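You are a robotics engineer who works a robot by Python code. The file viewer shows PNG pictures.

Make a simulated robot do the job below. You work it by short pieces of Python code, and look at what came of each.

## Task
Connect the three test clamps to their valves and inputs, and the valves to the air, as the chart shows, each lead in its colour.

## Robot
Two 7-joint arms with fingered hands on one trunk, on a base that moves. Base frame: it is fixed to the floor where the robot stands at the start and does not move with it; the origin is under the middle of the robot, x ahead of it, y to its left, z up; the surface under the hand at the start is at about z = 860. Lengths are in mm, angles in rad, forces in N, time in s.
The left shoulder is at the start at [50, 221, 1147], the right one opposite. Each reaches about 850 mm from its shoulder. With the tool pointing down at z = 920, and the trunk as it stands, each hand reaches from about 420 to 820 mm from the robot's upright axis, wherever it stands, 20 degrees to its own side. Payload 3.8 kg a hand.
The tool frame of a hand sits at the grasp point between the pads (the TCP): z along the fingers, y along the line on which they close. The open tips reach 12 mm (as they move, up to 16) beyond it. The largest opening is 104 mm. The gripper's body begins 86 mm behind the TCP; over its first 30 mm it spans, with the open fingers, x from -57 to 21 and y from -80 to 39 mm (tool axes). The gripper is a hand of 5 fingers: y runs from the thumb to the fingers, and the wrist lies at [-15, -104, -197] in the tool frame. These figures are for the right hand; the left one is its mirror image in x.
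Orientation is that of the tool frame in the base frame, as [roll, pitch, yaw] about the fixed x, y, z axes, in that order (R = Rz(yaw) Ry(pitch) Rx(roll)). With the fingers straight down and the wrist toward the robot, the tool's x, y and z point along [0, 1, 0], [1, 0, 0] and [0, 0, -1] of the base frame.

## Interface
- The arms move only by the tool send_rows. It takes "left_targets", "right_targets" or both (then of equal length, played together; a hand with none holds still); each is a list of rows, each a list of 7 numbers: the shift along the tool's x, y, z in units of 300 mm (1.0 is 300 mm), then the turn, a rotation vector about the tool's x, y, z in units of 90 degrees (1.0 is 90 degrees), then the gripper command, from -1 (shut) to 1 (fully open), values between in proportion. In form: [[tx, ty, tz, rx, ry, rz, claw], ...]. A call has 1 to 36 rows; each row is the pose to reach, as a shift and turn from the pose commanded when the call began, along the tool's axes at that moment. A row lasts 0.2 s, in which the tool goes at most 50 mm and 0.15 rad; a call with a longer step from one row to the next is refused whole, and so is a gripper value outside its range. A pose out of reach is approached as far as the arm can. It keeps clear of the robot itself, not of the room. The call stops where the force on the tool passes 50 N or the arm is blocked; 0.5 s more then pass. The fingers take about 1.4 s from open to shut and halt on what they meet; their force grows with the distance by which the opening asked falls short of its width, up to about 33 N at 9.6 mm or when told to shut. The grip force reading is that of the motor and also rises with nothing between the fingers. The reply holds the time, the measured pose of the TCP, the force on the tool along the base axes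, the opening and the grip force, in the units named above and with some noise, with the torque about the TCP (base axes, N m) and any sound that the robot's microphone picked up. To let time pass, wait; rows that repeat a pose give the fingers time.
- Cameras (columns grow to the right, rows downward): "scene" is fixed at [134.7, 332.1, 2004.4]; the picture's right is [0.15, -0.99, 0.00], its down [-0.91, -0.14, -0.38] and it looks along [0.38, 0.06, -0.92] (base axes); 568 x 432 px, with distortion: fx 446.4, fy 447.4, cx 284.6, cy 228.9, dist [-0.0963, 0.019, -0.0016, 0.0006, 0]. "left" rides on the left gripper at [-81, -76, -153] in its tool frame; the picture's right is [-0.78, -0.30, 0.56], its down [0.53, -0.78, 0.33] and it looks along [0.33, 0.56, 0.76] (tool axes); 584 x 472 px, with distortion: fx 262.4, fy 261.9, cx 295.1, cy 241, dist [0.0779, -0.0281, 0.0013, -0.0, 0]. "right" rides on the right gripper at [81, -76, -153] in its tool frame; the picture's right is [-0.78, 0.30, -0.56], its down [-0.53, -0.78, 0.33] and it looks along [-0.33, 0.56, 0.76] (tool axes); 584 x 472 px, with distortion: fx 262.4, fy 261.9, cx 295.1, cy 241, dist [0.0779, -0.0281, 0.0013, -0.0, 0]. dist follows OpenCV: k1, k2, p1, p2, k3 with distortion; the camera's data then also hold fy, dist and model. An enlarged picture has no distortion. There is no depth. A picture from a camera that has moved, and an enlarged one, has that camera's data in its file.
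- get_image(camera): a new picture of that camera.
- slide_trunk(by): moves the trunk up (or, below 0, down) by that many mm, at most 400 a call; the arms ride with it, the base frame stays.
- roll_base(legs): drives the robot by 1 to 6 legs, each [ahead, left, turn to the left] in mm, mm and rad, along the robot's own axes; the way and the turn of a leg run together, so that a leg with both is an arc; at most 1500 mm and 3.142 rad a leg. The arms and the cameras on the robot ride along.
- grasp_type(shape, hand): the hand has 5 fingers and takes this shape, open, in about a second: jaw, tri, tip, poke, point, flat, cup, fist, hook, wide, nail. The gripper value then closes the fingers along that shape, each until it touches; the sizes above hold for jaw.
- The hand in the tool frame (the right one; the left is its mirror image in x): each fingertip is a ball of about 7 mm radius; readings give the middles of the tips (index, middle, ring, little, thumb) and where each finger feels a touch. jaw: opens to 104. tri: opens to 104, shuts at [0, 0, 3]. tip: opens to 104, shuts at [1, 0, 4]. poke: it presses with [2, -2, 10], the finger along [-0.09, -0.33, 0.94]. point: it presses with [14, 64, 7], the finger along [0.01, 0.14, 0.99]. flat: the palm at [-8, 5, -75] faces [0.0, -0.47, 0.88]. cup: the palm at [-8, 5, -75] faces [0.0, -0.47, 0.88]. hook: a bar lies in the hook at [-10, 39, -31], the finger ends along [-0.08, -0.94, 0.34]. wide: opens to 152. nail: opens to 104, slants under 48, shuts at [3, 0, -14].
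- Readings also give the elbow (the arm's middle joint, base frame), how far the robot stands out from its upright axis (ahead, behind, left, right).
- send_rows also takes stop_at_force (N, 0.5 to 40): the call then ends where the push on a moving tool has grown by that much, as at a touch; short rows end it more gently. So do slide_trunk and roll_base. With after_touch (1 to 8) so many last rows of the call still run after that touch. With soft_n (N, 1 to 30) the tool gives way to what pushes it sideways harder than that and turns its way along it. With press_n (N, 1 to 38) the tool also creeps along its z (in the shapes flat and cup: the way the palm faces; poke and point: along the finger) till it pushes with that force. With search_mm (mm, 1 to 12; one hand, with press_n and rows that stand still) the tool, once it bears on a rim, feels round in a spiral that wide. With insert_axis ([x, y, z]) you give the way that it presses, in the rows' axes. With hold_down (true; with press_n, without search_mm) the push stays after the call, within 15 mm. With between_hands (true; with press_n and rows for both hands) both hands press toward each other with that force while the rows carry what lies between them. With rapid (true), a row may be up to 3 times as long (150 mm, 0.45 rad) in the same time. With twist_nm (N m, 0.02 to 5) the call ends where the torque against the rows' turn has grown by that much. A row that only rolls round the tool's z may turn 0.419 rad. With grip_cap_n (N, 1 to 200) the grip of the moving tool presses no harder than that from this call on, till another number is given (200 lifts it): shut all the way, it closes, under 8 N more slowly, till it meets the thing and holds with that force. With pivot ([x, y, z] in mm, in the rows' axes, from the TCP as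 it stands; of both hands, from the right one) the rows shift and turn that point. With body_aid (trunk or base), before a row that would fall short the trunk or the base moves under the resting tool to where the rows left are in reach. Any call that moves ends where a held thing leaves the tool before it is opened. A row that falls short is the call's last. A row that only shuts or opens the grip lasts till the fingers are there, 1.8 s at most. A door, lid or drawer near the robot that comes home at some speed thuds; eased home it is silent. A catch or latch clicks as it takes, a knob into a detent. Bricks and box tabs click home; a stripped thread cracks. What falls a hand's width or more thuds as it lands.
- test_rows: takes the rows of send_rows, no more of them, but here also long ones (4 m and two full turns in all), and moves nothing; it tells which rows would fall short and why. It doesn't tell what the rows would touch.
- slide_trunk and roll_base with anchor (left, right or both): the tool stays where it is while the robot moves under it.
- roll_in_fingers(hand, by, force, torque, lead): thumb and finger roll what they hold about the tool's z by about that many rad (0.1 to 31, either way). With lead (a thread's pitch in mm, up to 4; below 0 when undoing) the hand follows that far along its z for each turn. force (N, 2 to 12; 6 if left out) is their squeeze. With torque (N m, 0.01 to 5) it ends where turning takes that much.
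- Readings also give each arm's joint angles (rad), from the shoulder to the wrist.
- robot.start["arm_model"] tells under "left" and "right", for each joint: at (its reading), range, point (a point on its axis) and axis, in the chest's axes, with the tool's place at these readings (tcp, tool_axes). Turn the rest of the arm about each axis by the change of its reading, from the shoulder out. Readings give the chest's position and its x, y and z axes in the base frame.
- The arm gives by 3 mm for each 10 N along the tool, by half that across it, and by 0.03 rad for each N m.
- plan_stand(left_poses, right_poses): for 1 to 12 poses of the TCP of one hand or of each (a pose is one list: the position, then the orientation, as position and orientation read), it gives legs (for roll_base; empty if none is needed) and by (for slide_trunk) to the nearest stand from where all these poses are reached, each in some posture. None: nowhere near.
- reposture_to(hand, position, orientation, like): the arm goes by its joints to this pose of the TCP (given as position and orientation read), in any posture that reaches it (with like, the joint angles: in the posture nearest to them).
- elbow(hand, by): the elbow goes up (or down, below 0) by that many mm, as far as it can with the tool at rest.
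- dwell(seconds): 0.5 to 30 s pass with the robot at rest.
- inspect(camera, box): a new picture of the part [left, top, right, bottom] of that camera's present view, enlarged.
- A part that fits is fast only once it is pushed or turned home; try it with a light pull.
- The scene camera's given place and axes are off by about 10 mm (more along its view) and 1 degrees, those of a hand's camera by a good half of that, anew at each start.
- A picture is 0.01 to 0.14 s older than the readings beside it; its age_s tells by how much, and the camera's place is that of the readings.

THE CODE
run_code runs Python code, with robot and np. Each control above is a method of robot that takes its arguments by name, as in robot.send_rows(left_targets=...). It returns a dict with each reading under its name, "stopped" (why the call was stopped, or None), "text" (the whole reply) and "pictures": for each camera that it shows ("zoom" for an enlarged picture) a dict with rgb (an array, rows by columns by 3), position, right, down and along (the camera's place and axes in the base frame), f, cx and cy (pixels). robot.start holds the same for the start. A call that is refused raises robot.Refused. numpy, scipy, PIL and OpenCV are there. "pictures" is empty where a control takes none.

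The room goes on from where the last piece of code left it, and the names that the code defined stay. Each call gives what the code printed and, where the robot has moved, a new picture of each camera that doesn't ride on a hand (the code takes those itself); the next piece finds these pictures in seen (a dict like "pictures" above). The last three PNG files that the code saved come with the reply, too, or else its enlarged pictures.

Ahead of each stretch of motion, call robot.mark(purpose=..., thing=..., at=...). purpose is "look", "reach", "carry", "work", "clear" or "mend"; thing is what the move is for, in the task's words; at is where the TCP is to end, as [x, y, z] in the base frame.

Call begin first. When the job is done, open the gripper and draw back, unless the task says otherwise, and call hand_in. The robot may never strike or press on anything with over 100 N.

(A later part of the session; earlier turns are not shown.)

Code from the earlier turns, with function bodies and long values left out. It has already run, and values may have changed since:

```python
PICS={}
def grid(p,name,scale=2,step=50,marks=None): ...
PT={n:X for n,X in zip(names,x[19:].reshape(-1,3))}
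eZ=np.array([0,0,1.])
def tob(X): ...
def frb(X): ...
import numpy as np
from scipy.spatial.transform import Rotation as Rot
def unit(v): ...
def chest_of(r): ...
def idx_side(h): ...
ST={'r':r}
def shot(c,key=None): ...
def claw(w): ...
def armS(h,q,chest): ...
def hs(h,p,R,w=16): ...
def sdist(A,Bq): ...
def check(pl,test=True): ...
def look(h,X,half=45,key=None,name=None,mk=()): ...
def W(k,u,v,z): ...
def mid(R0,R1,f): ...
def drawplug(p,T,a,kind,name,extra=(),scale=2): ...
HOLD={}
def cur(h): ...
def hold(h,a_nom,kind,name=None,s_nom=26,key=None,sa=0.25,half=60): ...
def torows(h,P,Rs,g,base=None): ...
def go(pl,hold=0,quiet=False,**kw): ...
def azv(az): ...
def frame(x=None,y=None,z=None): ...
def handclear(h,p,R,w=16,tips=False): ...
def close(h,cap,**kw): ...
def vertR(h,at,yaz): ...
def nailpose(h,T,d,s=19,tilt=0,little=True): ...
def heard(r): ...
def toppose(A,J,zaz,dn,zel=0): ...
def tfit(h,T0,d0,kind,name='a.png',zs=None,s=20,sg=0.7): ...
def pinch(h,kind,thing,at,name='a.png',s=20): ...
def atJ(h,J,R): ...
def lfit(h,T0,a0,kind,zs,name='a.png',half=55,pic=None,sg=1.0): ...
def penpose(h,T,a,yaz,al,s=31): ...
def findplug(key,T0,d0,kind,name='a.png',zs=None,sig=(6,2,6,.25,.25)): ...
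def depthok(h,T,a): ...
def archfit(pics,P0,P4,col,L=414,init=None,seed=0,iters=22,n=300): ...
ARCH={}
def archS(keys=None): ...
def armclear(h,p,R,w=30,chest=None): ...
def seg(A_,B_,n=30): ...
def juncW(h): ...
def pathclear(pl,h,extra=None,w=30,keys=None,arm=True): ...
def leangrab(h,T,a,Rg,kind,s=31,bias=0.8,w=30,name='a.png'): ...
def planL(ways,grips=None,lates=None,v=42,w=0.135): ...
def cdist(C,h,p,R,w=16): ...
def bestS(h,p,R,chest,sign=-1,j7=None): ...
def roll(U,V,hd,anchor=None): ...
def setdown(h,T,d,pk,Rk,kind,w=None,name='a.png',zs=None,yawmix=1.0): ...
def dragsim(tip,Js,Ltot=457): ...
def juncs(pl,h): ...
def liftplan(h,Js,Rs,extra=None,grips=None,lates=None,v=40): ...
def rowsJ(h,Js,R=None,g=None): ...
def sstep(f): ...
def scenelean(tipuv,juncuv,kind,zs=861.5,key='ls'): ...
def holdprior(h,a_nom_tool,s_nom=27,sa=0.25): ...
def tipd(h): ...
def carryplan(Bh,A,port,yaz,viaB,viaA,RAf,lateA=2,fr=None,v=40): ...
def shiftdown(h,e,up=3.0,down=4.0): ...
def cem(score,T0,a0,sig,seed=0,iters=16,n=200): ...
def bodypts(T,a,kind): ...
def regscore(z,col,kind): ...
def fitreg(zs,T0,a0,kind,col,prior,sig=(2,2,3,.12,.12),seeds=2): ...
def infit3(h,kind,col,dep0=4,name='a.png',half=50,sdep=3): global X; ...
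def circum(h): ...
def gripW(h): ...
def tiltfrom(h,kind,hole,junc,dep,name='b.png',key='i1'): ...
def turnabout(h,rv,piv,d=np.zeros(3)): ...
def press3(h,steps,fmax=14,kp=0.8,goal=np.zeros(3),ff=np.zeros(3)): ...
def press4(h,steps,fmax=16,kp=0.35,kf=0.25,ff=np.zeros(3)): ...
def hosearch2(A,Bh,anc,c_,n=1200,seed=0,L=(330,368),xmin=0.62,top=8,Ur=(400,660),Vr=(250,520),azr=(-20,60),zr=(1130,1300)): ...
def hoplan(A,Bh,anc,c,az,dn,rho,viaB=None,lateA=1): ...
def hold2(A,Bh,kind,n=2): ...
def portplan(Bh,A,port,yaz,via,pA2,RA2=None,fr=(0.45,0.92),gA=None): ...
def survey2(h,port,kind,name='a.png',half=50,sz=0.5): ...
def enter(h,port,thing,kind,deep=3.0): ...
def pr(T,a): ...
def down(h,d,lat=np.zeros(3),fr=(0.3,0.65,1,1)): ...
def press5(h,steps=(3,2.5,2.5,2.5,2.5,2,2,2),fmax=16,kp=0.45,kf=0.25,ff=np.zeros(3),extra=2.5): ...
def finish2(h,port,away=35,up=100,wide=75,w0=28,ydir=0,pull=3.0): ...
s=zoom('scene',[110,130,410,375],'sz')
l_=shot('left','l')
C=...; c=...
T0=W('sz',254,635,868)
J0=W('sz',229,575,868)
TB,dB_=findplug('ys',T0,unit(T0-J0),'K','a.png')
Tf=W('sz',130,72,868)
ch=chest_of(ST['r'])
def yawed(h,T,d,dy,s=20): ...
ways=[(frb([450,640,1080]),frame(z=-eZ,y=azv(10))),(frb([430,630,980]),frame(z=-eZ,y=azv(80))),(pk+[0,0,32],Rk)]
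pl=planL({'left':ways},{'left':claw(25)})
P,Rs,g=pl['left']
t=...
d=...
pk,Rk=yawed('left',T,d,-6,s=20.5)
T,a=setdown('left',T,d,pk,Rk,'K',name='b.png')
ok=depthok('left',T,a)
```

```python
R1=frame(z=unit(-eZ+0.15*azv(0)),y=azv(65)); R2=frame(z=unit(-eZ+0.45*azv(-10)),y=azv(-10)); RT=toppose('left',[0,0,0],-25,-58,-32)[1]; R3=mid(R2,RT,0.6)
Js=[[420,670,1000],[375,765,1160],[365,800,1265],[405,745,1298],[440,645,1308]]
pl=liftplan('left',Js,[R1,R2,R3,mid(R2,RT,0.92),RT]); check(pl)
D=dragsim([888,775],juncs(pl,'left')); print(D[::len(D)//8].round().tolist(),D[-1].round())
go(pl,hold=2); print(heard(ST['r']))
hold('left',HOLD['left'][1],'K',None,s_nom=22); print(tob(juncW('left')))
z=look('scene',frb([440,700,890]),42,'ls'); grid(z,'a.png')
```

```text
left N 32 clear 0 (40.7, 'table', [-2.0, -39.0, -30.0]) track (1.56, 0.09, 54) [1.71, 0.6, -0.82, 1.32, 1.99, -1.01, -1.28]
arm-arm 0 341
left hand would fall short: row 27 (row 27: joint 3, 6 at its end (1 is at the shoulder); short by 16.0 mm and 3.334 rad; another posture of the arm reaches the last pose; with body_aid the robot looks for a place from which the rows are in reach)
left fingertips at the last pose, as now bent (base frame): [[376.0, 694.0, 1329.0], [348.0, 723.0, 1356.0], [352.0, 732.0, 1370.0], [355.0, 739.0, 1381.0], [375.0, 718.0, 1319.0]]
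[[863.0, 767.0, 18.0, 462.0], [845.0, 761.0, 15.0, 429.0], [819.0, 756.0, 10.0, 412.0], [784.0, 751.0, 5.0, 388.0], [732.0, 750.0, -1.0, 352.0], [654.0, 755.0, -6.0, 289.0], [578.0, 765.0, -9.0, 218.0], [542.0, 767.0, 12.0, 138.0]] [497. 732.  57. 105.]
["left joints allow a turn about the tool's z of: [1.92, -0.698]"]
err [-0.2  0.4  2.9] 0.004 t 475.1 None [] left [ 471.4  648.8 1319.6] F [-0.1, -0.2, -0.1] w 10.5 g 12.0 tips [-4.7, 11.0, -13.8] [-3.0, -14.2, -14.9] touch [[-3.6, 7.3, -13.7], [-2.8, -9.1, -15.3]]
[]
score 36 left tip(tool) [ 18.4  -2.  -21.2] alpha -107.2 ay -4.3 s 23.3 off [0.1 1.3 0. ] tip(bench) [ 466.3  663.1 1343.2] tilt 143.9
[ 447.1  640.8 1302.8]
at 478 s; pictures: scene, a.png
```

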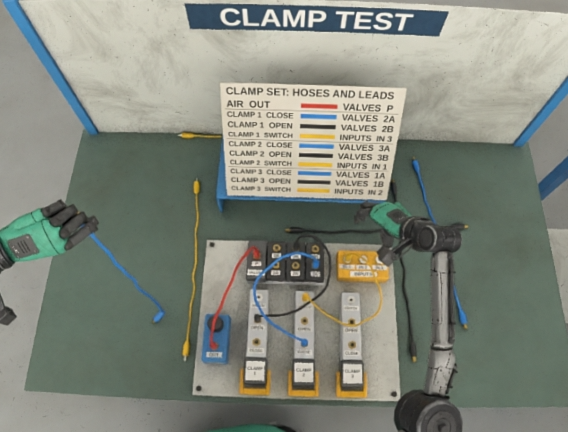

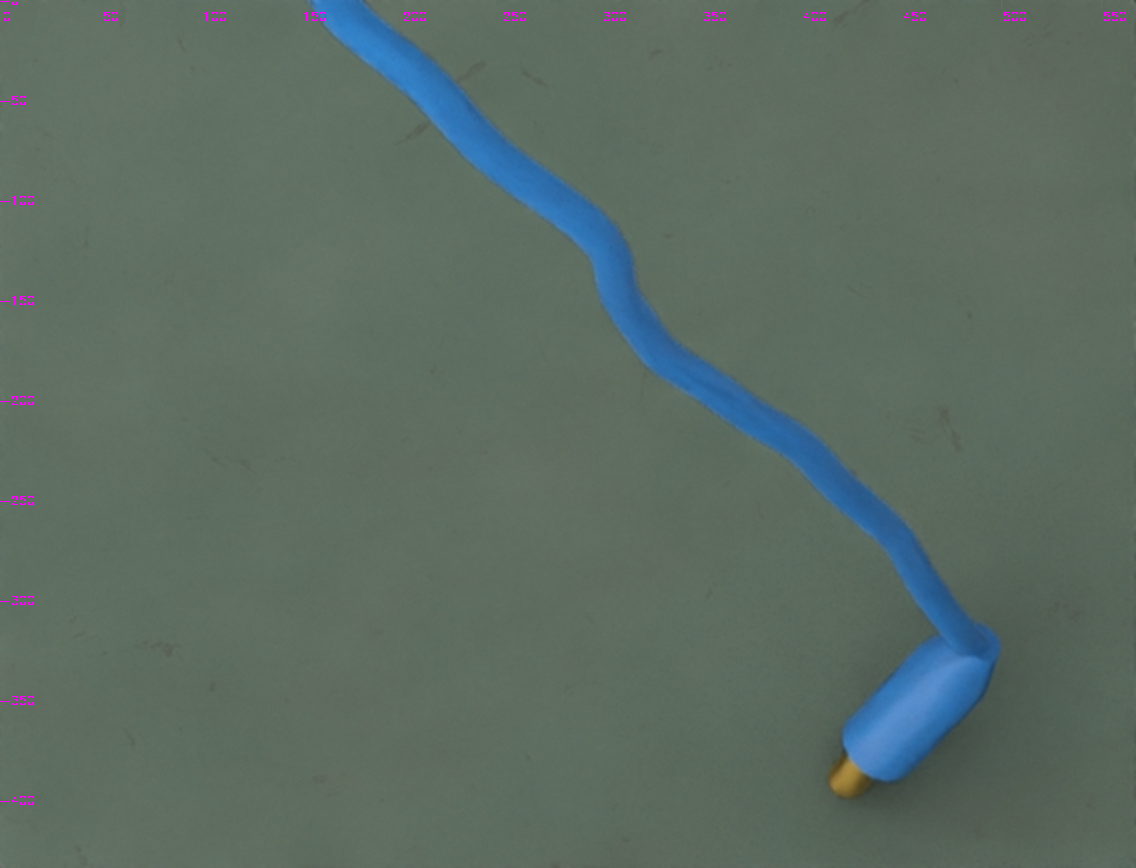

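```python
T,a=scenelean((843,785),(975,645),'K',zs=863)
top_=juncW('left'); print(tob(T-a*50),np.linalg.norm(top_-(T-a*50)),tob(unit(top_-(T-a*50))*100)); cab=seg(T-a*52,top_,60)[4:]
def gopts(T,a,top_,ys,als,h='right'):
    cab=seg(T-a*52,top_,60)[4:]
    for y in ys:
        for al in als:
            p,R=penpose(h,T,a,y,al); pp=p+R@[-25*idx_side(h),0,-20]
            print(y,al,armclear(h,p,R,30),cdist(cab,h,p,R,16),handclear(h,p,R,30)[:2],'pre',handclear(h,pp,R,36)[:2],armclear(h,pp,R,36))
gopts(T,a,top_,(-20,0,20),(5,15))
print('if re-leaned')
for th in (70,90):
    a2=azv(th)*np.sin(np.radians(32))-eZ*np.cos(np.radians(32)); gopts(T,a2,T-a2*50+[0,0,410]-azv(th)*30,(th-100,th-85),(4,))
```

```text
[377.1 648.1 863. ] [-46.4  63.9 -61.3] 40 lean 52 toward 126
[400.3 616.1 893.6] 412.51657878070273 [11.3  6.  99.2]
-20 5 (0.58, -6, -24) 6 (7.6, 'table') pre (6.5, 'table') (0.58, -27, 5)
-20 15 (0.79, 23, -25) -23 (11.0, 'table') pre (14.5, 'table') (0.82, -3, -26)
0 5 (0.36, -16, 7) 21 (7.0, 'knob') pre (4.9, 'knob') (0.35, -10, 4)
0 15 (0.59, -8, -23) 19 (17.7, 'table') pre (19.1, 'table') (0.62, -26, 0)
20 5 (0.17, -3, 6) 21 (-3.8, 'knob') pre (2.5, 'knob') (0.21, -10, -14)
20 15 (0.41, -21, 0) 20 (15.3, 'knob') pre (15.4, 'knob') (0.43, -20, 13)
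if re-leaned
-30 4 (0.58, 63, 78) 10 (36.6, 'table') pre (14.2, 'knob') (0.54, 34, 81)
-15 4 (0.61, 57, 62) 11 (37.6, 'knob') pre (9.8, 'knob') (0.49, 30, 65)
-10 4 (0.64, 44, 34) 10 (34.4, 'knob') pre (5.6, 'knob') (0.54, 19, 43)
5 4 (0.6, 27, 31) 11 (31.3, 'knob') pre (7.7, 'knob') (0.52, 2, 45)
at 478 s; pictures: a.png
```

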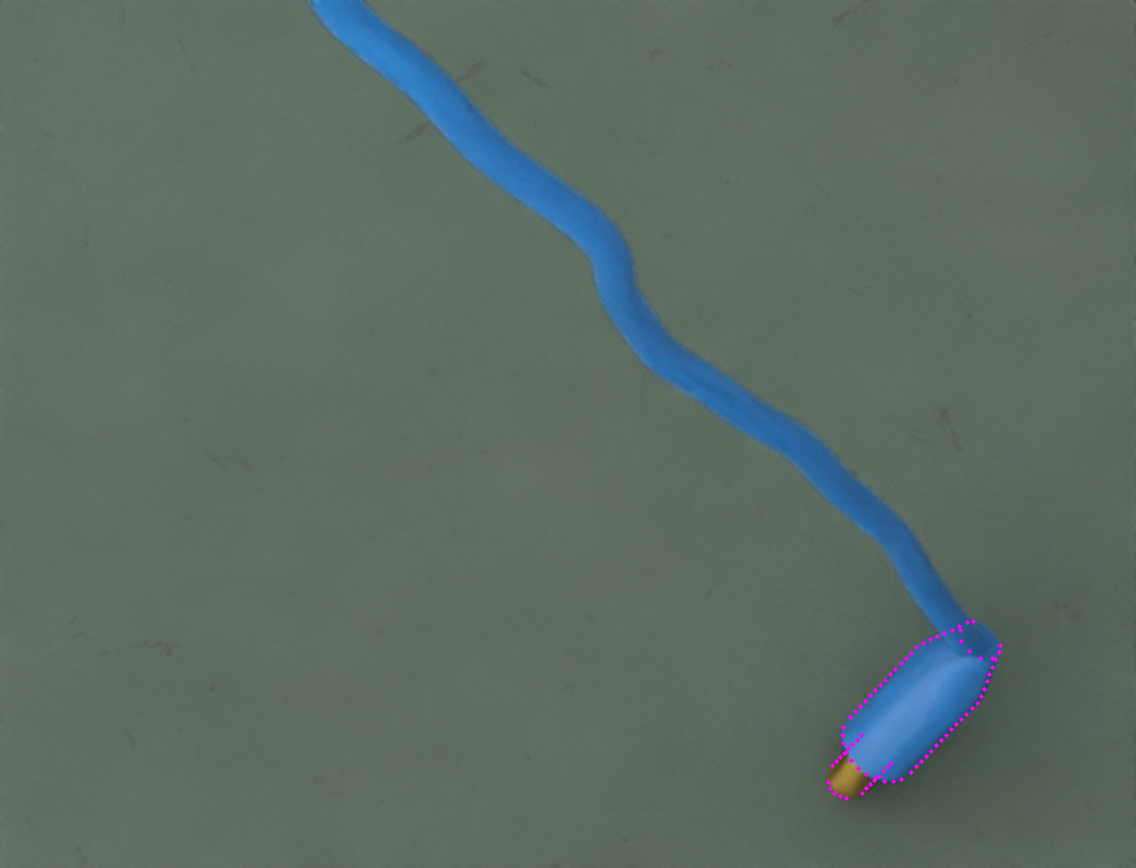

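```python
def reland(h,J1,J2,lift=30,n=13,m=7):
    J0=tob(juncW(h)); J1=np.array(J1,float); J2=np.array(J2,float); f=np.arange(1,n+1)/n
    Js=[J0+(J1-J0)*sstep(np.clip((x-0.12)/0.78,0,1))+[0,0,lift*np.sin(np.pi*x)**0.7] for x in f]+[J1+(J2-J1)*sstep(x) for x in np.arange(1,m+1)/m]
    pl=rowsJ(h,Js); check(pl); return pl
pl=reland('left',[455,755,1312],[455,675,1312],lift=28)
robot.mark(purpose='carry',thing='blue lead, lower plug away from the air knob',at=pl['left'][0][-1].tolist())
go(pl,hold=2); print(tob(juncW('left')))
z=look('scene',frb([420,700,890]),35,'ls'); grid(z,'a.png')
```

```text
left N 20 clear 0 (99.0, 'table', [-2.0, 15.0, -14.0]) track (0.08, 0.47, 60) [1.82, 0.66, -0.98, 1.2, 2.2, -1.02, -1.43]
arm-arm 0 492
every row is in reach
left fingertips at the last pose, as now bent (base frame): [[380.0, 730.0, 1338.0], [352.0, 758.0, 1365.0], [356.0, 767.0, 1380.0], [359.0, 774.0, 1390.0], [380.0, 753.0, 1328.0]]
["left joints allow a turn about the tool's z of: [1.047, -0.698]"]
err [-1.4 -3.   3.7] 0.003 t 483.3 None [] left [ 482.   683.8 1328.8] F [0.2, 0.2, -0.5] w 10.6 g 11.9 tips [-4.7, 11.0, -13.8] [-2.4, -14.6, -16.4] touch [[-3.9, 6.8, -13.9], [-2.8, -8.4, -14.7]]
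[ 456.1  678.5 1311.2]
at 484 s; pictures: scene, a.png
```

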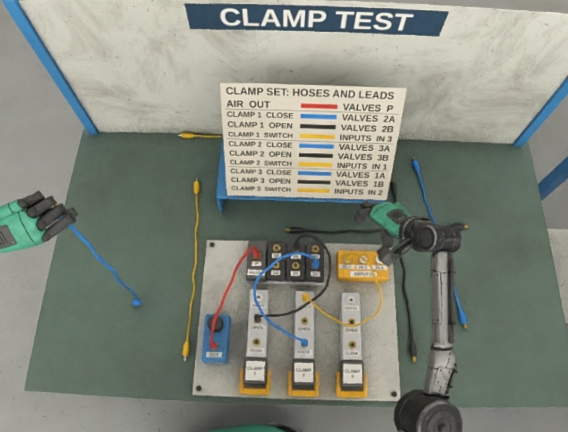

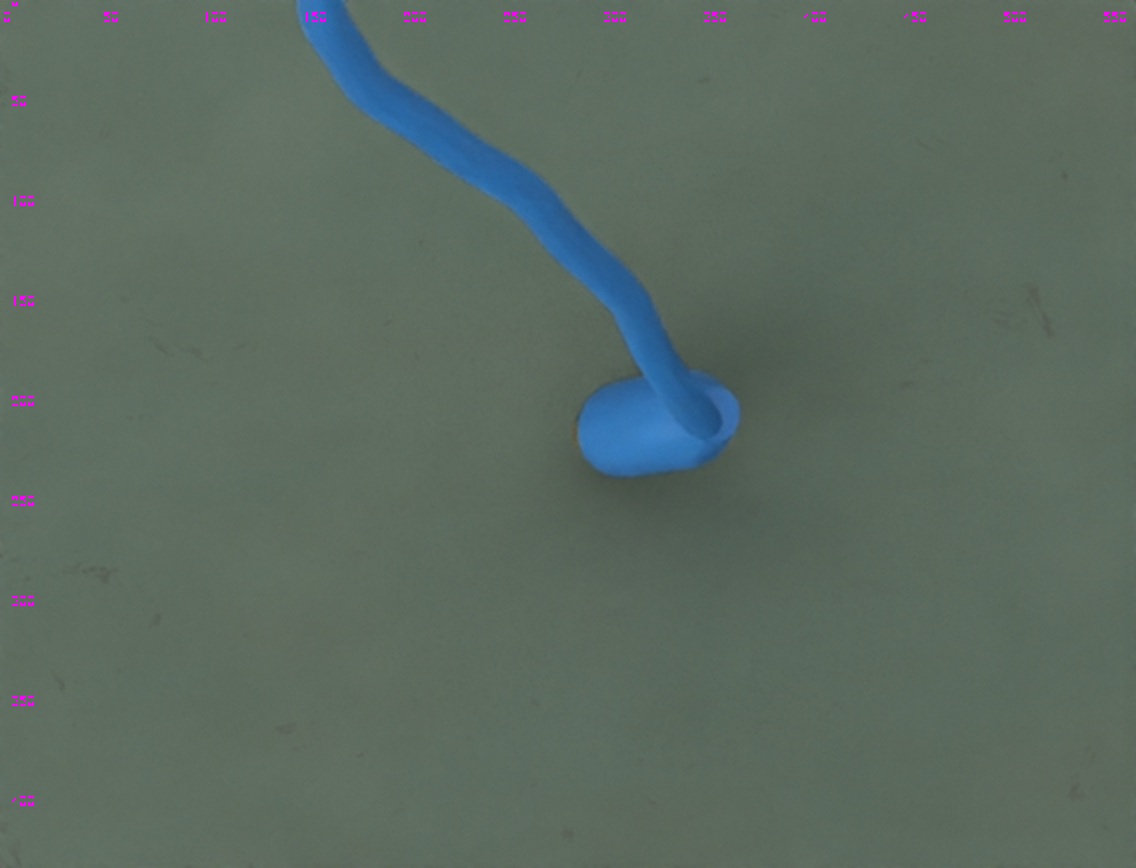

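```python
import inspect,time
T,a=scenelean((592,432),(708,412),'K',zs=863)
```

```text
[427.1 703.5 862.9] [ 18.2  37.8 -90.8] 30 lean 25 toward 64
at 484 s; pictures: a.png
```

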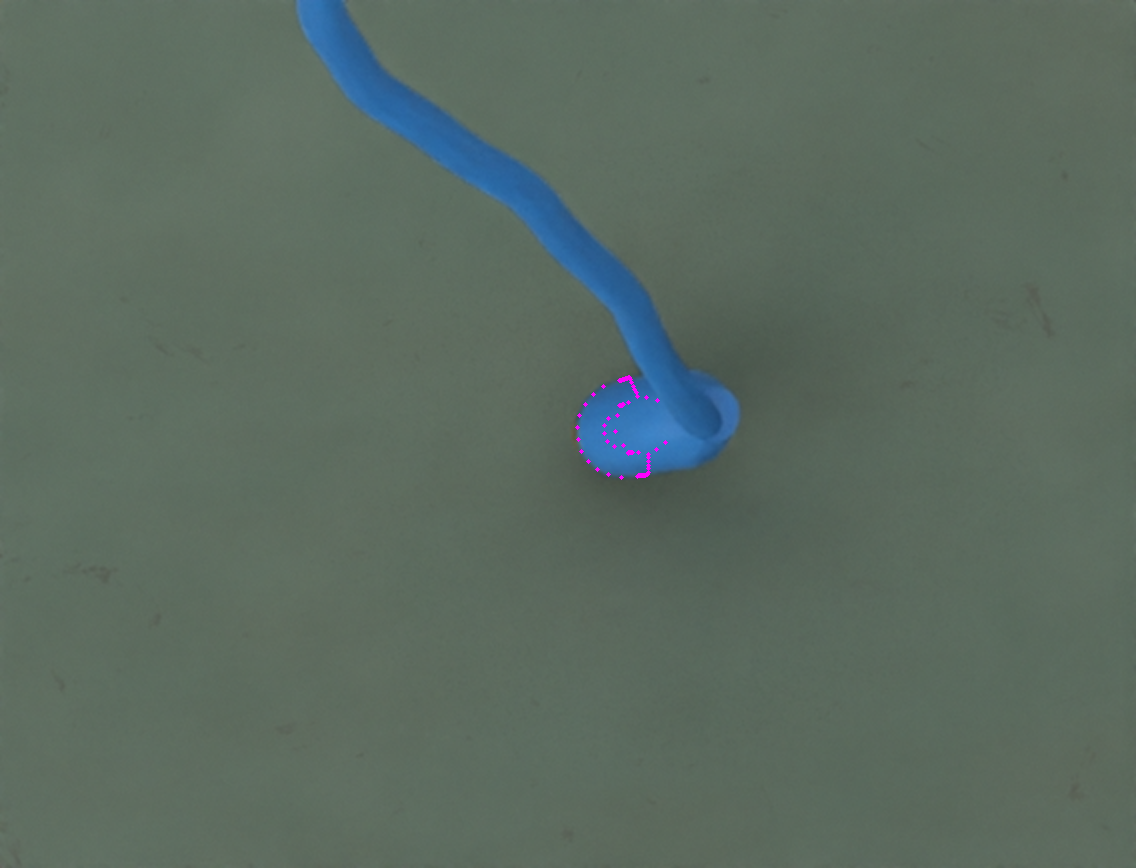

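```python
T0=W('ls',593,434,863.5)
best=None
for zz in np.arange(870,915,0.25):
    J=W('ls',712,412,zz); e=abs(np.linalg.norm(J-T0)-50)
    if (best is None or e<best[0]) and zz>885: best=(e,J)
J0=best[1]; a=unit(T0-J0); T=T0
print(tob(T),tob(J0),tob(a*100),'lean %.0f toward %.0f'%(np.degrees(np.arccos(-a[2])),np.degrees(np.arctan2(*tob(a)[[1,0]]))), 'len to top',np.linalg.norm(J0-juncW('left')))
drawplug(PICS['ls'],T,a,'K','a.png')
gopts(T,a,juncW('left'),[-25,-15,-5,5],[-4,4])
```

```text
[426.  708.1 863.5] [421.8 676.  901.8] [  8.4  64.1 -76.3] lean 40 toward 83 len to top 410.933120187904
Traceback (most recent call last):
  File "code276", line 9, in <module>
    gopts(T,a,juncW('left'),[-25,-15,-5,5],[-4,4])
    ~~~~~^^^^^^^^^^^^^^^^^^^^^^^^^^^^^^^^^^^^^^^^^
  File "code272", line 8, in gopts
    print(y,al,armclear(h,p,R,30),cdist(cab,h,p,R,16),handclear(h,p,R,30)[:2],'pre',handclear(h,pp,R,36)[:2],armclear(h,pp,R,36))
               ~~~~~~~~^^^^^^^^^^
  File "code166", line 4, in armclear
    chest=chest or chest_of(ST['r']); b=best(h,p,R,chest,True)
                                        ~~~~^^^^^^^^^^^^^^^^^^
TypeError: 'tuple' object is not callable
at 484 s; pictures: a.png
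```

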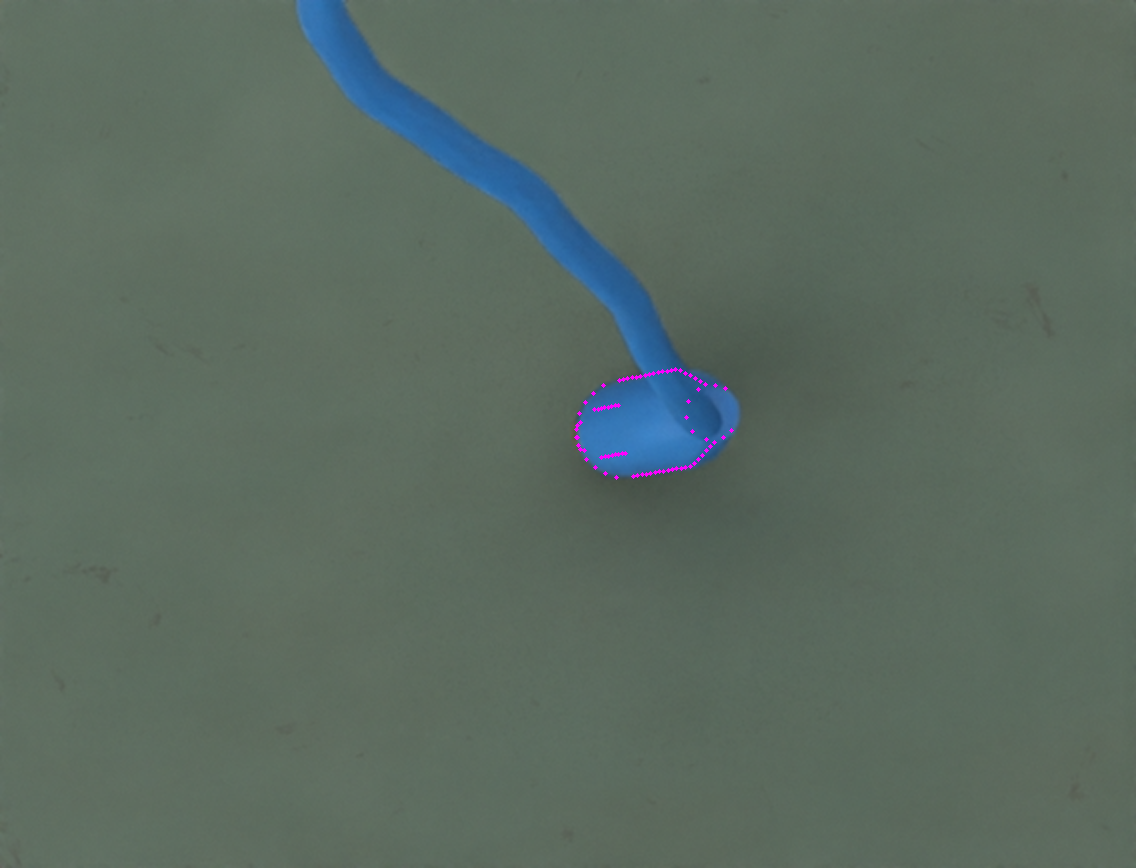

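```python
import linecache, re
s_=open('lib.py').read(); exec(re.search(r'^def best\(.*?(?=^\S)',s_,flags=re.S|re.M).group(0))
import types
FUN={n:v for n,v in globals().items() if isinstance(v,types.FunctionType)}
def unclobber():
    for n,v in FUN.items():
        if not isinstance(globals().get(n),types.FunctionType): print('restored',n); globals()[n]=v
print(sorted(FUN))
gopts(T,a,juncW('left'),[-25,-15,-5,5],[-4,4])
```

```text
['RY', 'Rof', 'Rx', 'Ry', 'Rz', 'W', '_holdprior0', 'addobs', 'adir', 'align', 'approach', 'archS', 'archfit', 'arclen', 'armS', 'armclear', 'atJ', 'axisR', 'azv', 'basepose', 'best', 'bestS', 'bestins', 'bodypts', 'both', 'brief', 'brief1', 'bright', 'cabS', 'cabcheck', 'cabclear', 'cabtri', 'camof', 'carryplan', 'cdist', 'cem', 'check', 'chest_at', 'chest_of', 'circum', 'claw', 'close', 'cmask', 'corr', 'cur', 'curve', 'dark', 'depth', 'depthok', 'descend', 'describe', 'distance_transform_edt', 'down', 'dragsim', 'drawplug', 'drive', 'edgescore', 'enter', 'envd', 'findplug', 'finish', 'finish2', 'fitplug', 'fitreg', 'fitsock', 'fk', 'fkW', 'followsearch', 'frame', 'frb', 'gaussian_filter', 'go', 'gopts', 'gpose', 'gradim', 'grasp_pose', 'graspopts', 'grid', 'grip', 'gripW', 'gripoff', 'handS', 'handS_tip', 'handclear', 'heard', 'heldW', 'hoR', 'hold', 'hold2', 'holdprior', 'hoplan', 'hopose', 'hopose2', 'hosearch', 'hosearch2', 'hoverpose', 'hs', 'idx_side', 'ikall', 'infit', 'infit2', 'infit3', 'insR', 'inspose', 'inspose2', 'isY', 'jm', 'jpath', 'jscan', 'juncW', 'juncs', 'late', 'lean0', 'leanR', 'leangrab', 'leanpose', 'least_squares', 'legto', 'letgo', 'lfit', 'liftplan', 'look', 'lp', 'map_coordinates', 'marks', 'maxstep', 'mid', 'nailpose', 'onz', 'pathclear', 'peek', 'penpose', 'pickR', 'pickpose', 'pinch', 'pinchT', 'pinchW', 'pinchup',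 'pk_', 'plan', 'planL', 'planfrom', 'plug', 'plugS', 'portplan', 'pose', 'pr', 'present', 'press2', 'press3', 'press4', 'press5', 'press_home', 'prior', 'prof', 'profile', 'proj', 'push', 'qof', 'ray', 'regscore', 'rel', 'reland', 'release', 'repost', 'resid', 'resync', 'rod', 'roll', 'rowsJ', 'rpy', 'save', 'sc_', 'scenelean', 'sdist', 'seat', 'seg', 'setdown', 'settle', 'shiftdown', 'shot', 'showtrace', 'silh', 'sockpts', 'solve', 'solve0', 'span', 'span2', 'sstep', 'stands', 'start_in', 'station', 'stations', 'step', 'straighten', 'survey', 'survey2', 'swing', 'tableprior', 'takeover', 'takepose', 'tfit', 'tiltfrom', 'tipd', 'tippose', 'tipsW', 'tob', 'toolof', 'top', 'toppose', 'torows', 'toward', 'tplug', 'trace', 'track', 'tri', 'trow', 'turnabout', 'unit', 'upd', 'upright', 'vertR', 'yawed', 'zoom']
-25 -4 (0.62, 53, 18) 23 (23.9, 'table') pre (21.3, 'table') (0.56, 28, 11)
-25 4 (0.69, 74, 20) 23 (28.9, 'table') pre (30.3, 'table') (0.76, 49, 20)
-15 -4 (0.55, 40, 8) 21 (24.7, 'table') pre (21.7, 'table') (0.42, 13, 5)
-15 4 (0.72, 62, 22) 20 (31.7, 'table') pre (33.0, 'table') (0.66, 36, 11)
-5 -4 (0.41, 27, -2) 19 (26.0, 'table') pre (20.0, 'knob') (0.28, -1, 2)
-5 4 (0.66, 50, 16) 18 (34.5, 'table') pre (35.9, 'table') (0.53, 23, 4)
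5 -4 (0.28, 14, -8) 17 (27.3, 'table') pre (8.8, 'knob') (0.15, -16, 3)
5 4 (0.53, 38, 5) 14 (35.8, 'table') pre (34.8, 'knob') (0.41, 9, 0)
at 484 s; pictures: none, as the robot has not moved
```

```python
pg,Rg=penpose('right',T,a,-15,4); pp=pg+Rg@[-28,0,-18]; p0,R0=cur('right')
via=[(545,260,1125),(530,440,1140),(470,590,1020),(432,650,925)]
print(tob(pg),tob(pp))
ways=[(frb(x),mid(R0,Rg,f)) for x,f in zip(via[:3],(0.15,0.5,0.9))]+[(frb([440,640,945]),Rg),(pp,Rg)]
pl=planL({'right':ways},{'right':claw(36)},None); check(pl)
cab=seg(T-a*52,juncW('left'),60)
pathclear(pl,'right',cab,36)
```

```text
[422.5 686.6 889.6] [415.5 654.1 887.7]
right N 20 clear 19 (29.6, 'table', [-9.5, 36.27272727272727, -24.0]) track (0.58, 0.38, 69) [1.15, 0.41, -1.3, 1.73, 0.4, -1.2, 1.96]
arm-arm 12 137
every row is in reach
right fingertips at the last pose, as now bent (base frame): [[379.0, 704.0, 886.0], [376.0, 691.0, 877.0], [324.0, 646.0, 918.0], [322.0, 633.0, 916.0], [288.0, 704.0, 888.0]]
[[45, 99, 517, 0.72, 195], [61, 99, 493, 0.78, 208], [83, 99, 460, 0.84, 225], [92, 99, 425, 0.84, 239], [79, 99, 388, 0.85, 253], [68, 99, 349, 0.9, 254], [67, 99, 311, 0.92, 241], [46, 99, 272, 0.91, 230], [40, 99, 234, 0.9, 212], [56, 99, 197, 0.95, 192], [63, 99, 165, 0.93, 167], [57, 99, 139, 0.87, 136], [46, 99, 117, 0.81, 109], [38, 99, 93, 0.78, 80], [44, 99, 66, 0.76, 58], [45, 89, 41, 0.76, 39], [41, 68, 22, 0.77, 25], [36, 50, 17, 0.78, 14], [34, 37, 21, 0.67, 11], [34, 30, 20, 0.63, 10]]
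at 484 s; pictures: scene
```

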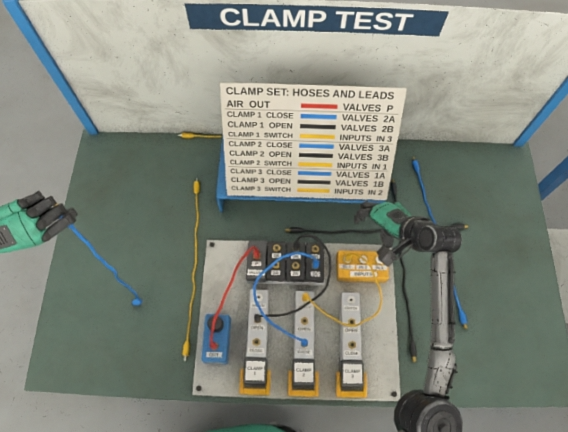

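```python
robot.mark(purpose='reach',thing='lower plug of the blue lead',at=pg.tolist())
r=go(pl,hold=1)
T,a=lfit('right',T,a,'K',863.5)
```

```text
["right joints allow a turn about the tool's z of: [2.094, -6.283]"]
err [0.5 0.7 1.2] 0.008 t 488.7 None [] right [415.5 653.  887.6] F [0.2, 0.3, 0.0] w 36.0 g 0.0 tips [9.2, 24.7, 4.1] [0.3, -26.5, 3.0] touch []
plug [421.8 701.7 863. ] axis [  1.6  66.  -75.2] lean 41 toward 89 score 37
right tip(tool) [25.2 -1.5 47.9] alpha 4.3 ay -3.9 s 46.1 off [21.5  2.7 -1.4] tip(bench) [421.8 701.7 863. ] tilt 41.3
at 489 s; pictures: scene, a.png
```

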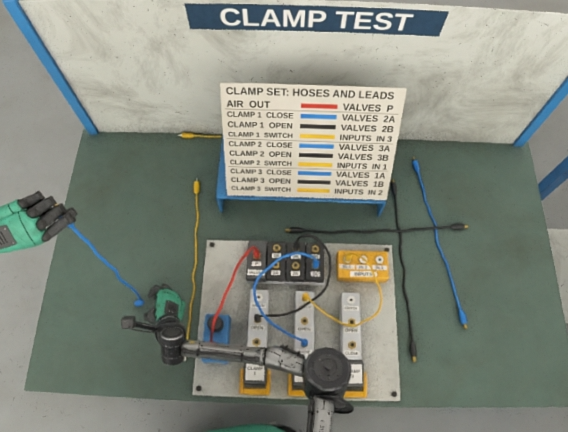

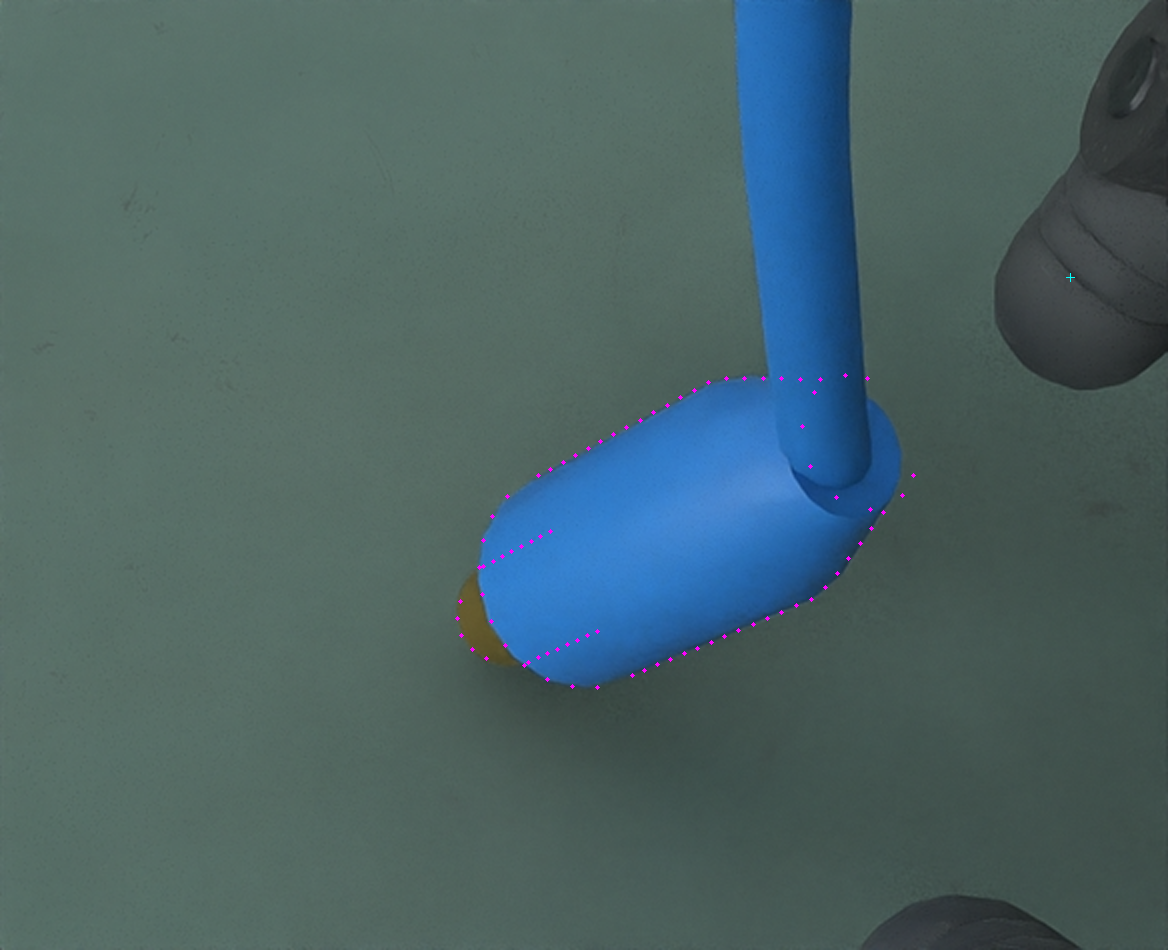

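```python
pg,Rg=penpose('right',T,a,-13,4)
print(cdist(seg(T-a*52,juncW('left'),60)[4:],'right',pg,Rg,16),handclear('right',pg,Rg,30)[:2])
T,a=leangrab('right',T,a,Rg,'K')
```

```text
22 (29.2, 'table')
["right joints allow a turn about the tool's z of: [1.92, -2.793]"]
err [1.1 2.  1.8] 0.002 t 489.8 None [] right [421.2 678.6 889.1] F [-0.1, -0.7, -0.3] w 30.9 g 0.1 tips [9.3, 21.7, 3.6] [-0.2, -22.8, 3.2] touch []
plug [421.1 701.  862.2] axis [  2.3  65.3 -75.7] lean 41 toward 88 score 39
right tip(tool) [ 2.4  0.6 34.2] alpha 3.8 ay 0.4 s 31.0 off [ 0.2  0.9 -0. ] tip(bench) [421.1 701.  862.2] tilt 40.8
at 490 s; pictures: scene, a.png
```

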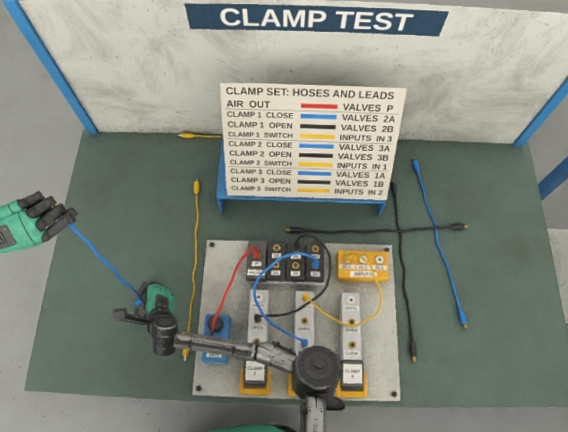

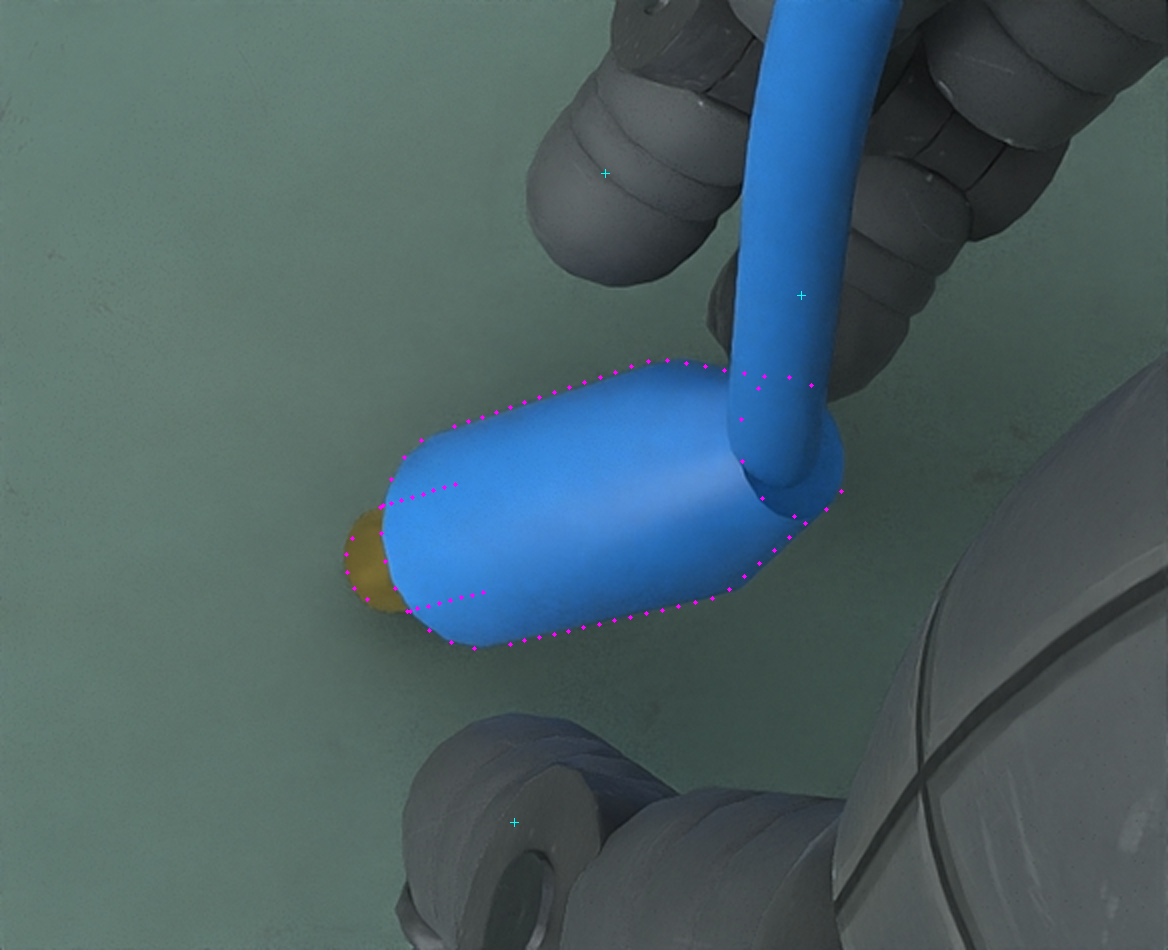

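```python
a_t=cur('right')[1].T@a
r=close('right',18); hold('right',a_t,'K','a.png',s_nom=31); print(circum('right'))
```

```text
t 492.5 None [] right [421.  678.5 889.1] F [-0.3, -0.7, 0.6] w 9.3 g 18.0 tips [8.2, 10.2, 3.8] [0.5, -11.6, 2.4] touch [[5.0, 6.9, 5.0], [-4.4, 7.8, 3.6], [0.0, -5.0, 1.1]]
score 27 right tip(tool) [ 1.3 -1.1 35.3] alpha 4.1 ay -1.9 s 32.2 off [-1.2  0.5  0.1] tip(bench) [419.1 701.  860.8] tilt 41.5
(array([-0.2,  0.9,  3.3]), np.float64(12.544020300090697))
at 493 s; pictures: scene, a.png
```

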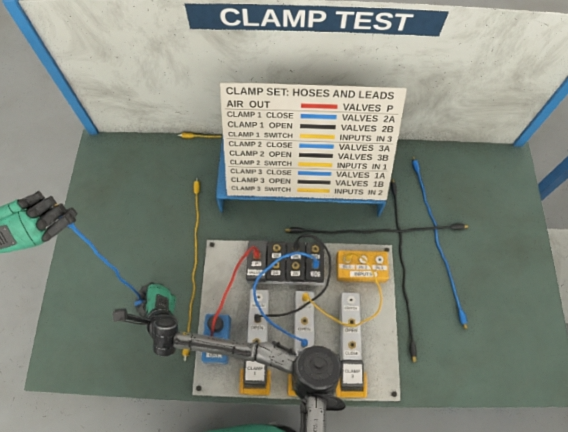

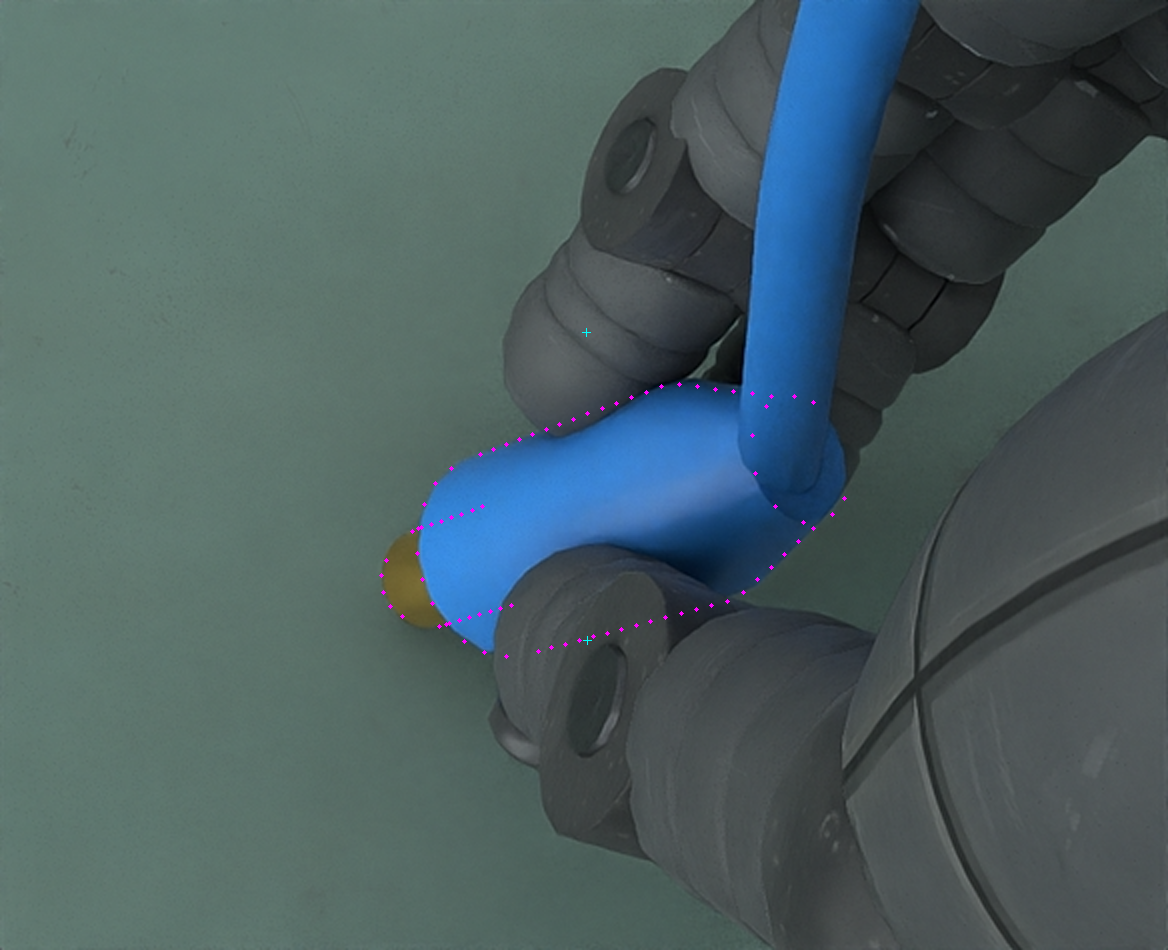

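```python
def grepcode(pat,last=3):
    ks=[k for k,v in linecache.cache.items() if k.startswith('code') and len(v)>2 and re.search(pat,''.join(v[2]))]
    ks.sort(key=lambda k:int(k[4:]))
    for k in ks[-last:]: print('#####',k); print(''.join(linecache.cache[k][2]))
grepcode(r'=carryplan\(',3)
```

```text
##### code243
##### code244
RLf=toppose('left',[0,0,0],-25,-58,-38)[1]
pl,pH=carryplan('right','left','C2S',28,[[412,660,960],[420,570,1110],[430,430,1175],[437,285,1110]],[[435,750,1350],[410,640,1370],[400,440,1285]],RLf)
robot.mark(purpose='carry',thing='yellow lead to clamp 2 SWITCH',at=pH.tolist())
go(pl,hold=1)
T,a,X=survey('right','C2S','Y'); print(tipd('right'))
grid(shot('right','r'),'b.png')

at 493 s; pictures: none, as the robot has not moved
```

```python
ch=chest_of(ST['r'])
def portopts(h,port,ys,c_=None,hold_=None):
    c_=c_ or chest_of(ST['r']); Tt,at=hold_ or (np.array([1.3*idx_side(h),-0.5,35.]),unit(np.array([0.05*idx_side(h),0,1])))
    for y in ys:
        R=vertR(h,at,y); row=[]
        for dz in (14,-13):
            p=PT[port]+[0,0,dz]-R@Tt; sc,q=bestS(h,p,R,c_); Hs=hs(h,p,R,16)
            row.append((sc,{k:round(sdist(Hs,archS([k]))) for k in ARCH if sdist(Hs,archS([k]))<25},round(sdist(armS(h,q,c_),archS())) if q is not None else None,handclear(h,p,R,28)[:2]))
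        print(port,y,row)
portopts('right','C3C',[0,15,30,45,60,75],ch,HOLD['right'])
portopts('right','1A',[-15,0,15,30,45,60,75,90],ch)
for k in ARCH: print(k,[tob(x).round().tolist() for x in ARCH[k][::max(1,len(ARCH[k])//10)]])
```

```text
C3C 0 [(0.1, {}, 204, (32.6, 'head')), (0.1, {'Y1': 24}, 241, (12.3, 'head'))]
C3C 15 [(0.16, {}, 216, (32.8, 'head')), (0.16, {'Y1': 24}, 243, (12.7, 'head'))]
C3C 30 [(0.25, {}, 262, (33.7, 'head')), (0.25, {'Y1': 24}, 247, (13.7, 'clamp'))]
C3C 45 [(0.35, {}, 217, (35.3, 'head')), (0.36, {}, 229, (13.7, 'clamp'))]
C3C 60 [(0.47, {}, 217, (37.7, 'head')), (0.47, {}, 199, (13.7, 'clamp'))]
C3C 75 [(0.58, {}, 219, (40.7, 'clamp')), (0.59, {}, 195, (13.7, 'clamp'))]
1A -15 [(0.67, {'R': 18, 'B1': -9}, 111, (45.5, 'valves')), (0.68, {'R': -3, 'B1': -17}, 98, (18.5, 'valves'))]
1A 0 [(0.79, {'R': 7, 'B1': -9}, 128, (45.5, 'valves')), (0.8, {'R': -19, 'B1': -14}, 112, (18.5, 'valves'))]
1A 15 [(0.82, {'R': 16, 'B1': -2}, 131, (45.5, 'valves')), (0.82, {'R': 0, 'B1': -14, 'K1': 21}, 115, (18.5, 'valves'))]
1A 30 [(0.87, {'R': 12, 'B1': 3}, 133, (45.5, 'valves')), (0.87, {'R': 9, 'B1': -12, 'K1': 23}, 118, (18.5, 'valves'))]
1A 45 [(0.96, {'R': 3, 'B1': 4}, 137, (45.5, 'valves')), (0.96, {'R': 2, 'B1': -11}, 120, (18.5, 'valves'))]
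1A 60 [(0.97, {'R': -1, 'B1': -1}, 132, (45.5, 'valves')), (1.01, {'R': 1, 'B1': -9}, 117, (18.5, 'valves'))]
1A 75 [(0.86, {'R': 3, 'B1': -9}, 125, (45.5, 'valves')), (0.89, {'R': 4, 'B1': -7}, 108, (18.5, 'valves'))]
1A 90 [(0.69, {'R': 1, 'B1': -12}, 115, (45.5, 'valves')), (0.73, {'R': 2, 'B1': -18}, 97, (18.5, 'valves'))]
R [[315.0, 476.0, 961.0], [327.0, 469.0, 1018.0], [360.0, 455.0, 1060.0], [402.0, 437.0, 1086.0], [444.0, 420.0, 1097.0], [479.0, 405.0, 1094.0], [506.0, 393.0, 1078.0], [522.0, 386.0, 1053.0], [530.0, 383.0, 1021.0], [537.0, 384.0, 987.0]]
B1 [[328.0, 261.0, 957.0], [362.0, 333.0, 977.0], [394.0, 369.0, 1003.0], [425.0, 379.0, 1027.0], [453.0, 369.0, 1046.0], [477.0, 348.0, 1057.0], [496.0, 321.0, 1056.0], [511.0, 293.0, 1043.0], [520.0, 267.0, 1021.0], [524.0, 246.0, 990.0]]
K1 [[384.0, 376.0, 957.0], [395.0, 320.0, 928.0], [416.0, 270.0, 916.0], [443.0, 232.0, 920.0], [473.0, 208.0, 936.0], [503.0, 200.0, 959.0], [531.0, 208.0, 985.0], [554.0, 226.0, 1005.0], [569.0, 251.0, 1012.0], [573.0, 274.0, 996.0]]
Y1 [[439.0, 260.0, 957.0], [399.0, 211.0, 929.0], [380.0, 164.0, 925.0], [378.0, 125.0, 936.0], [392.0, 98.0, 956.0], [417.0, 87.0, 979.0], [449.0, 89.0, 997.0], [483.0, 103.0, 1007.0], [515.0, 124.0, 1004.0], [538.0, 144.0, 984.0]]
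at 493 s; pictures: none, as the robot has not moved
```

```python
for zaz,dn,zel in ((-25,-58,-38),(-35,-58,-38),(-45,-58,-30),(-35,-40,-38),(-50,-58,-38)):
    RLf=toppose('left',[0,0,0],zaz,dn,zel)[1]
    print(zaz,dn,zel,[bestS('left',*atJ('left',J,RLf),ch)[0] for J in ([330,330,1285],[380,340,1280],[420,340,1270],[360,380,1250])])
RLf=toppose('left',[0,0,0],-30,-58,-38)[1]
pl,pH=carryplan('right','left','C3C',55,[[415,665,960],[405,570,1110],[370,420,1170],[335,210,1110]],[[445,690,1350],[410,600,1380],[380,345,1280]],RLf)
```

```text
-25 -58 -38 [0.67, 0.63, 0.56, 0.79]
-35 -58 -38 [0.67, 0.61, 0.53, 0.77]
-45 -58 -30 [0.66, 0.58, 0.5, 0.73]
-35 -40 -38 [0.73, 0.69, 0.62, 0.76]
-50 -58 -38 [0.57, 0.48, 0.37, 0.65]
left N 23 clear 0 (99.0, 'table', [-2.0, 15.0, -14.0]) track (0.15, 0.42, 111) [2.23, 0.24, -1.56, 1.45, 2.09, -0.43, -0.78]
right N 23 clear 22 (39.0, 'head', [0.0, -15.0, 3.0]) track (1.04, 0.21, 63) [2.49, 2.05, -2.12, 2.08, 1.72, -1.3, -0.68]
arm-arm 8 158
every row is in reach
left fingertips at the last pose, as now bent (base frame): [[348.0, 388.0, 1306.0], [325.0, 417.0, 1336.0], [331.0, 425.0, 1351.0], [335.0, 431.0, 1361.0], [348.0, 411.0, 1296.0]]
right fingertips at the last pose, as now bent (base frame): [[306.0, 196.0, 964.0], [321.0, 189.0, 965.0], [322.0, 166.0, 1033.0], [331.0, 161.0, 1039.0], [303.0, 173.0, 965.0]]
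span [403, 375, 341, 315, 296, 286, 274, 262, 253, 245, 239, 238, 240, 244, 249, 257, 267, 282, 300, 320, 343, 356, 361]
[[49, 41], [54, 70], [66, 97], [79, 99], [82, 99], [88, 99], [93, 99], [84, 99], [82, 99], [73, 99], [68, 99], [72, 99], [85, 99], [104, 99], [129, 99], [150, 99], [154, 99], [139, 99], [118, 99], [100, 99], [68, 65], [48, 45], [42, 39]]
tip [257, 242, 224, 208, 191, 170, 145, 116, 87, 63, 49, 55, 75, 105, 131, 135, 128, 119, 107, 81, 53, 43, 42]
at 493 s; pictures: scene
```

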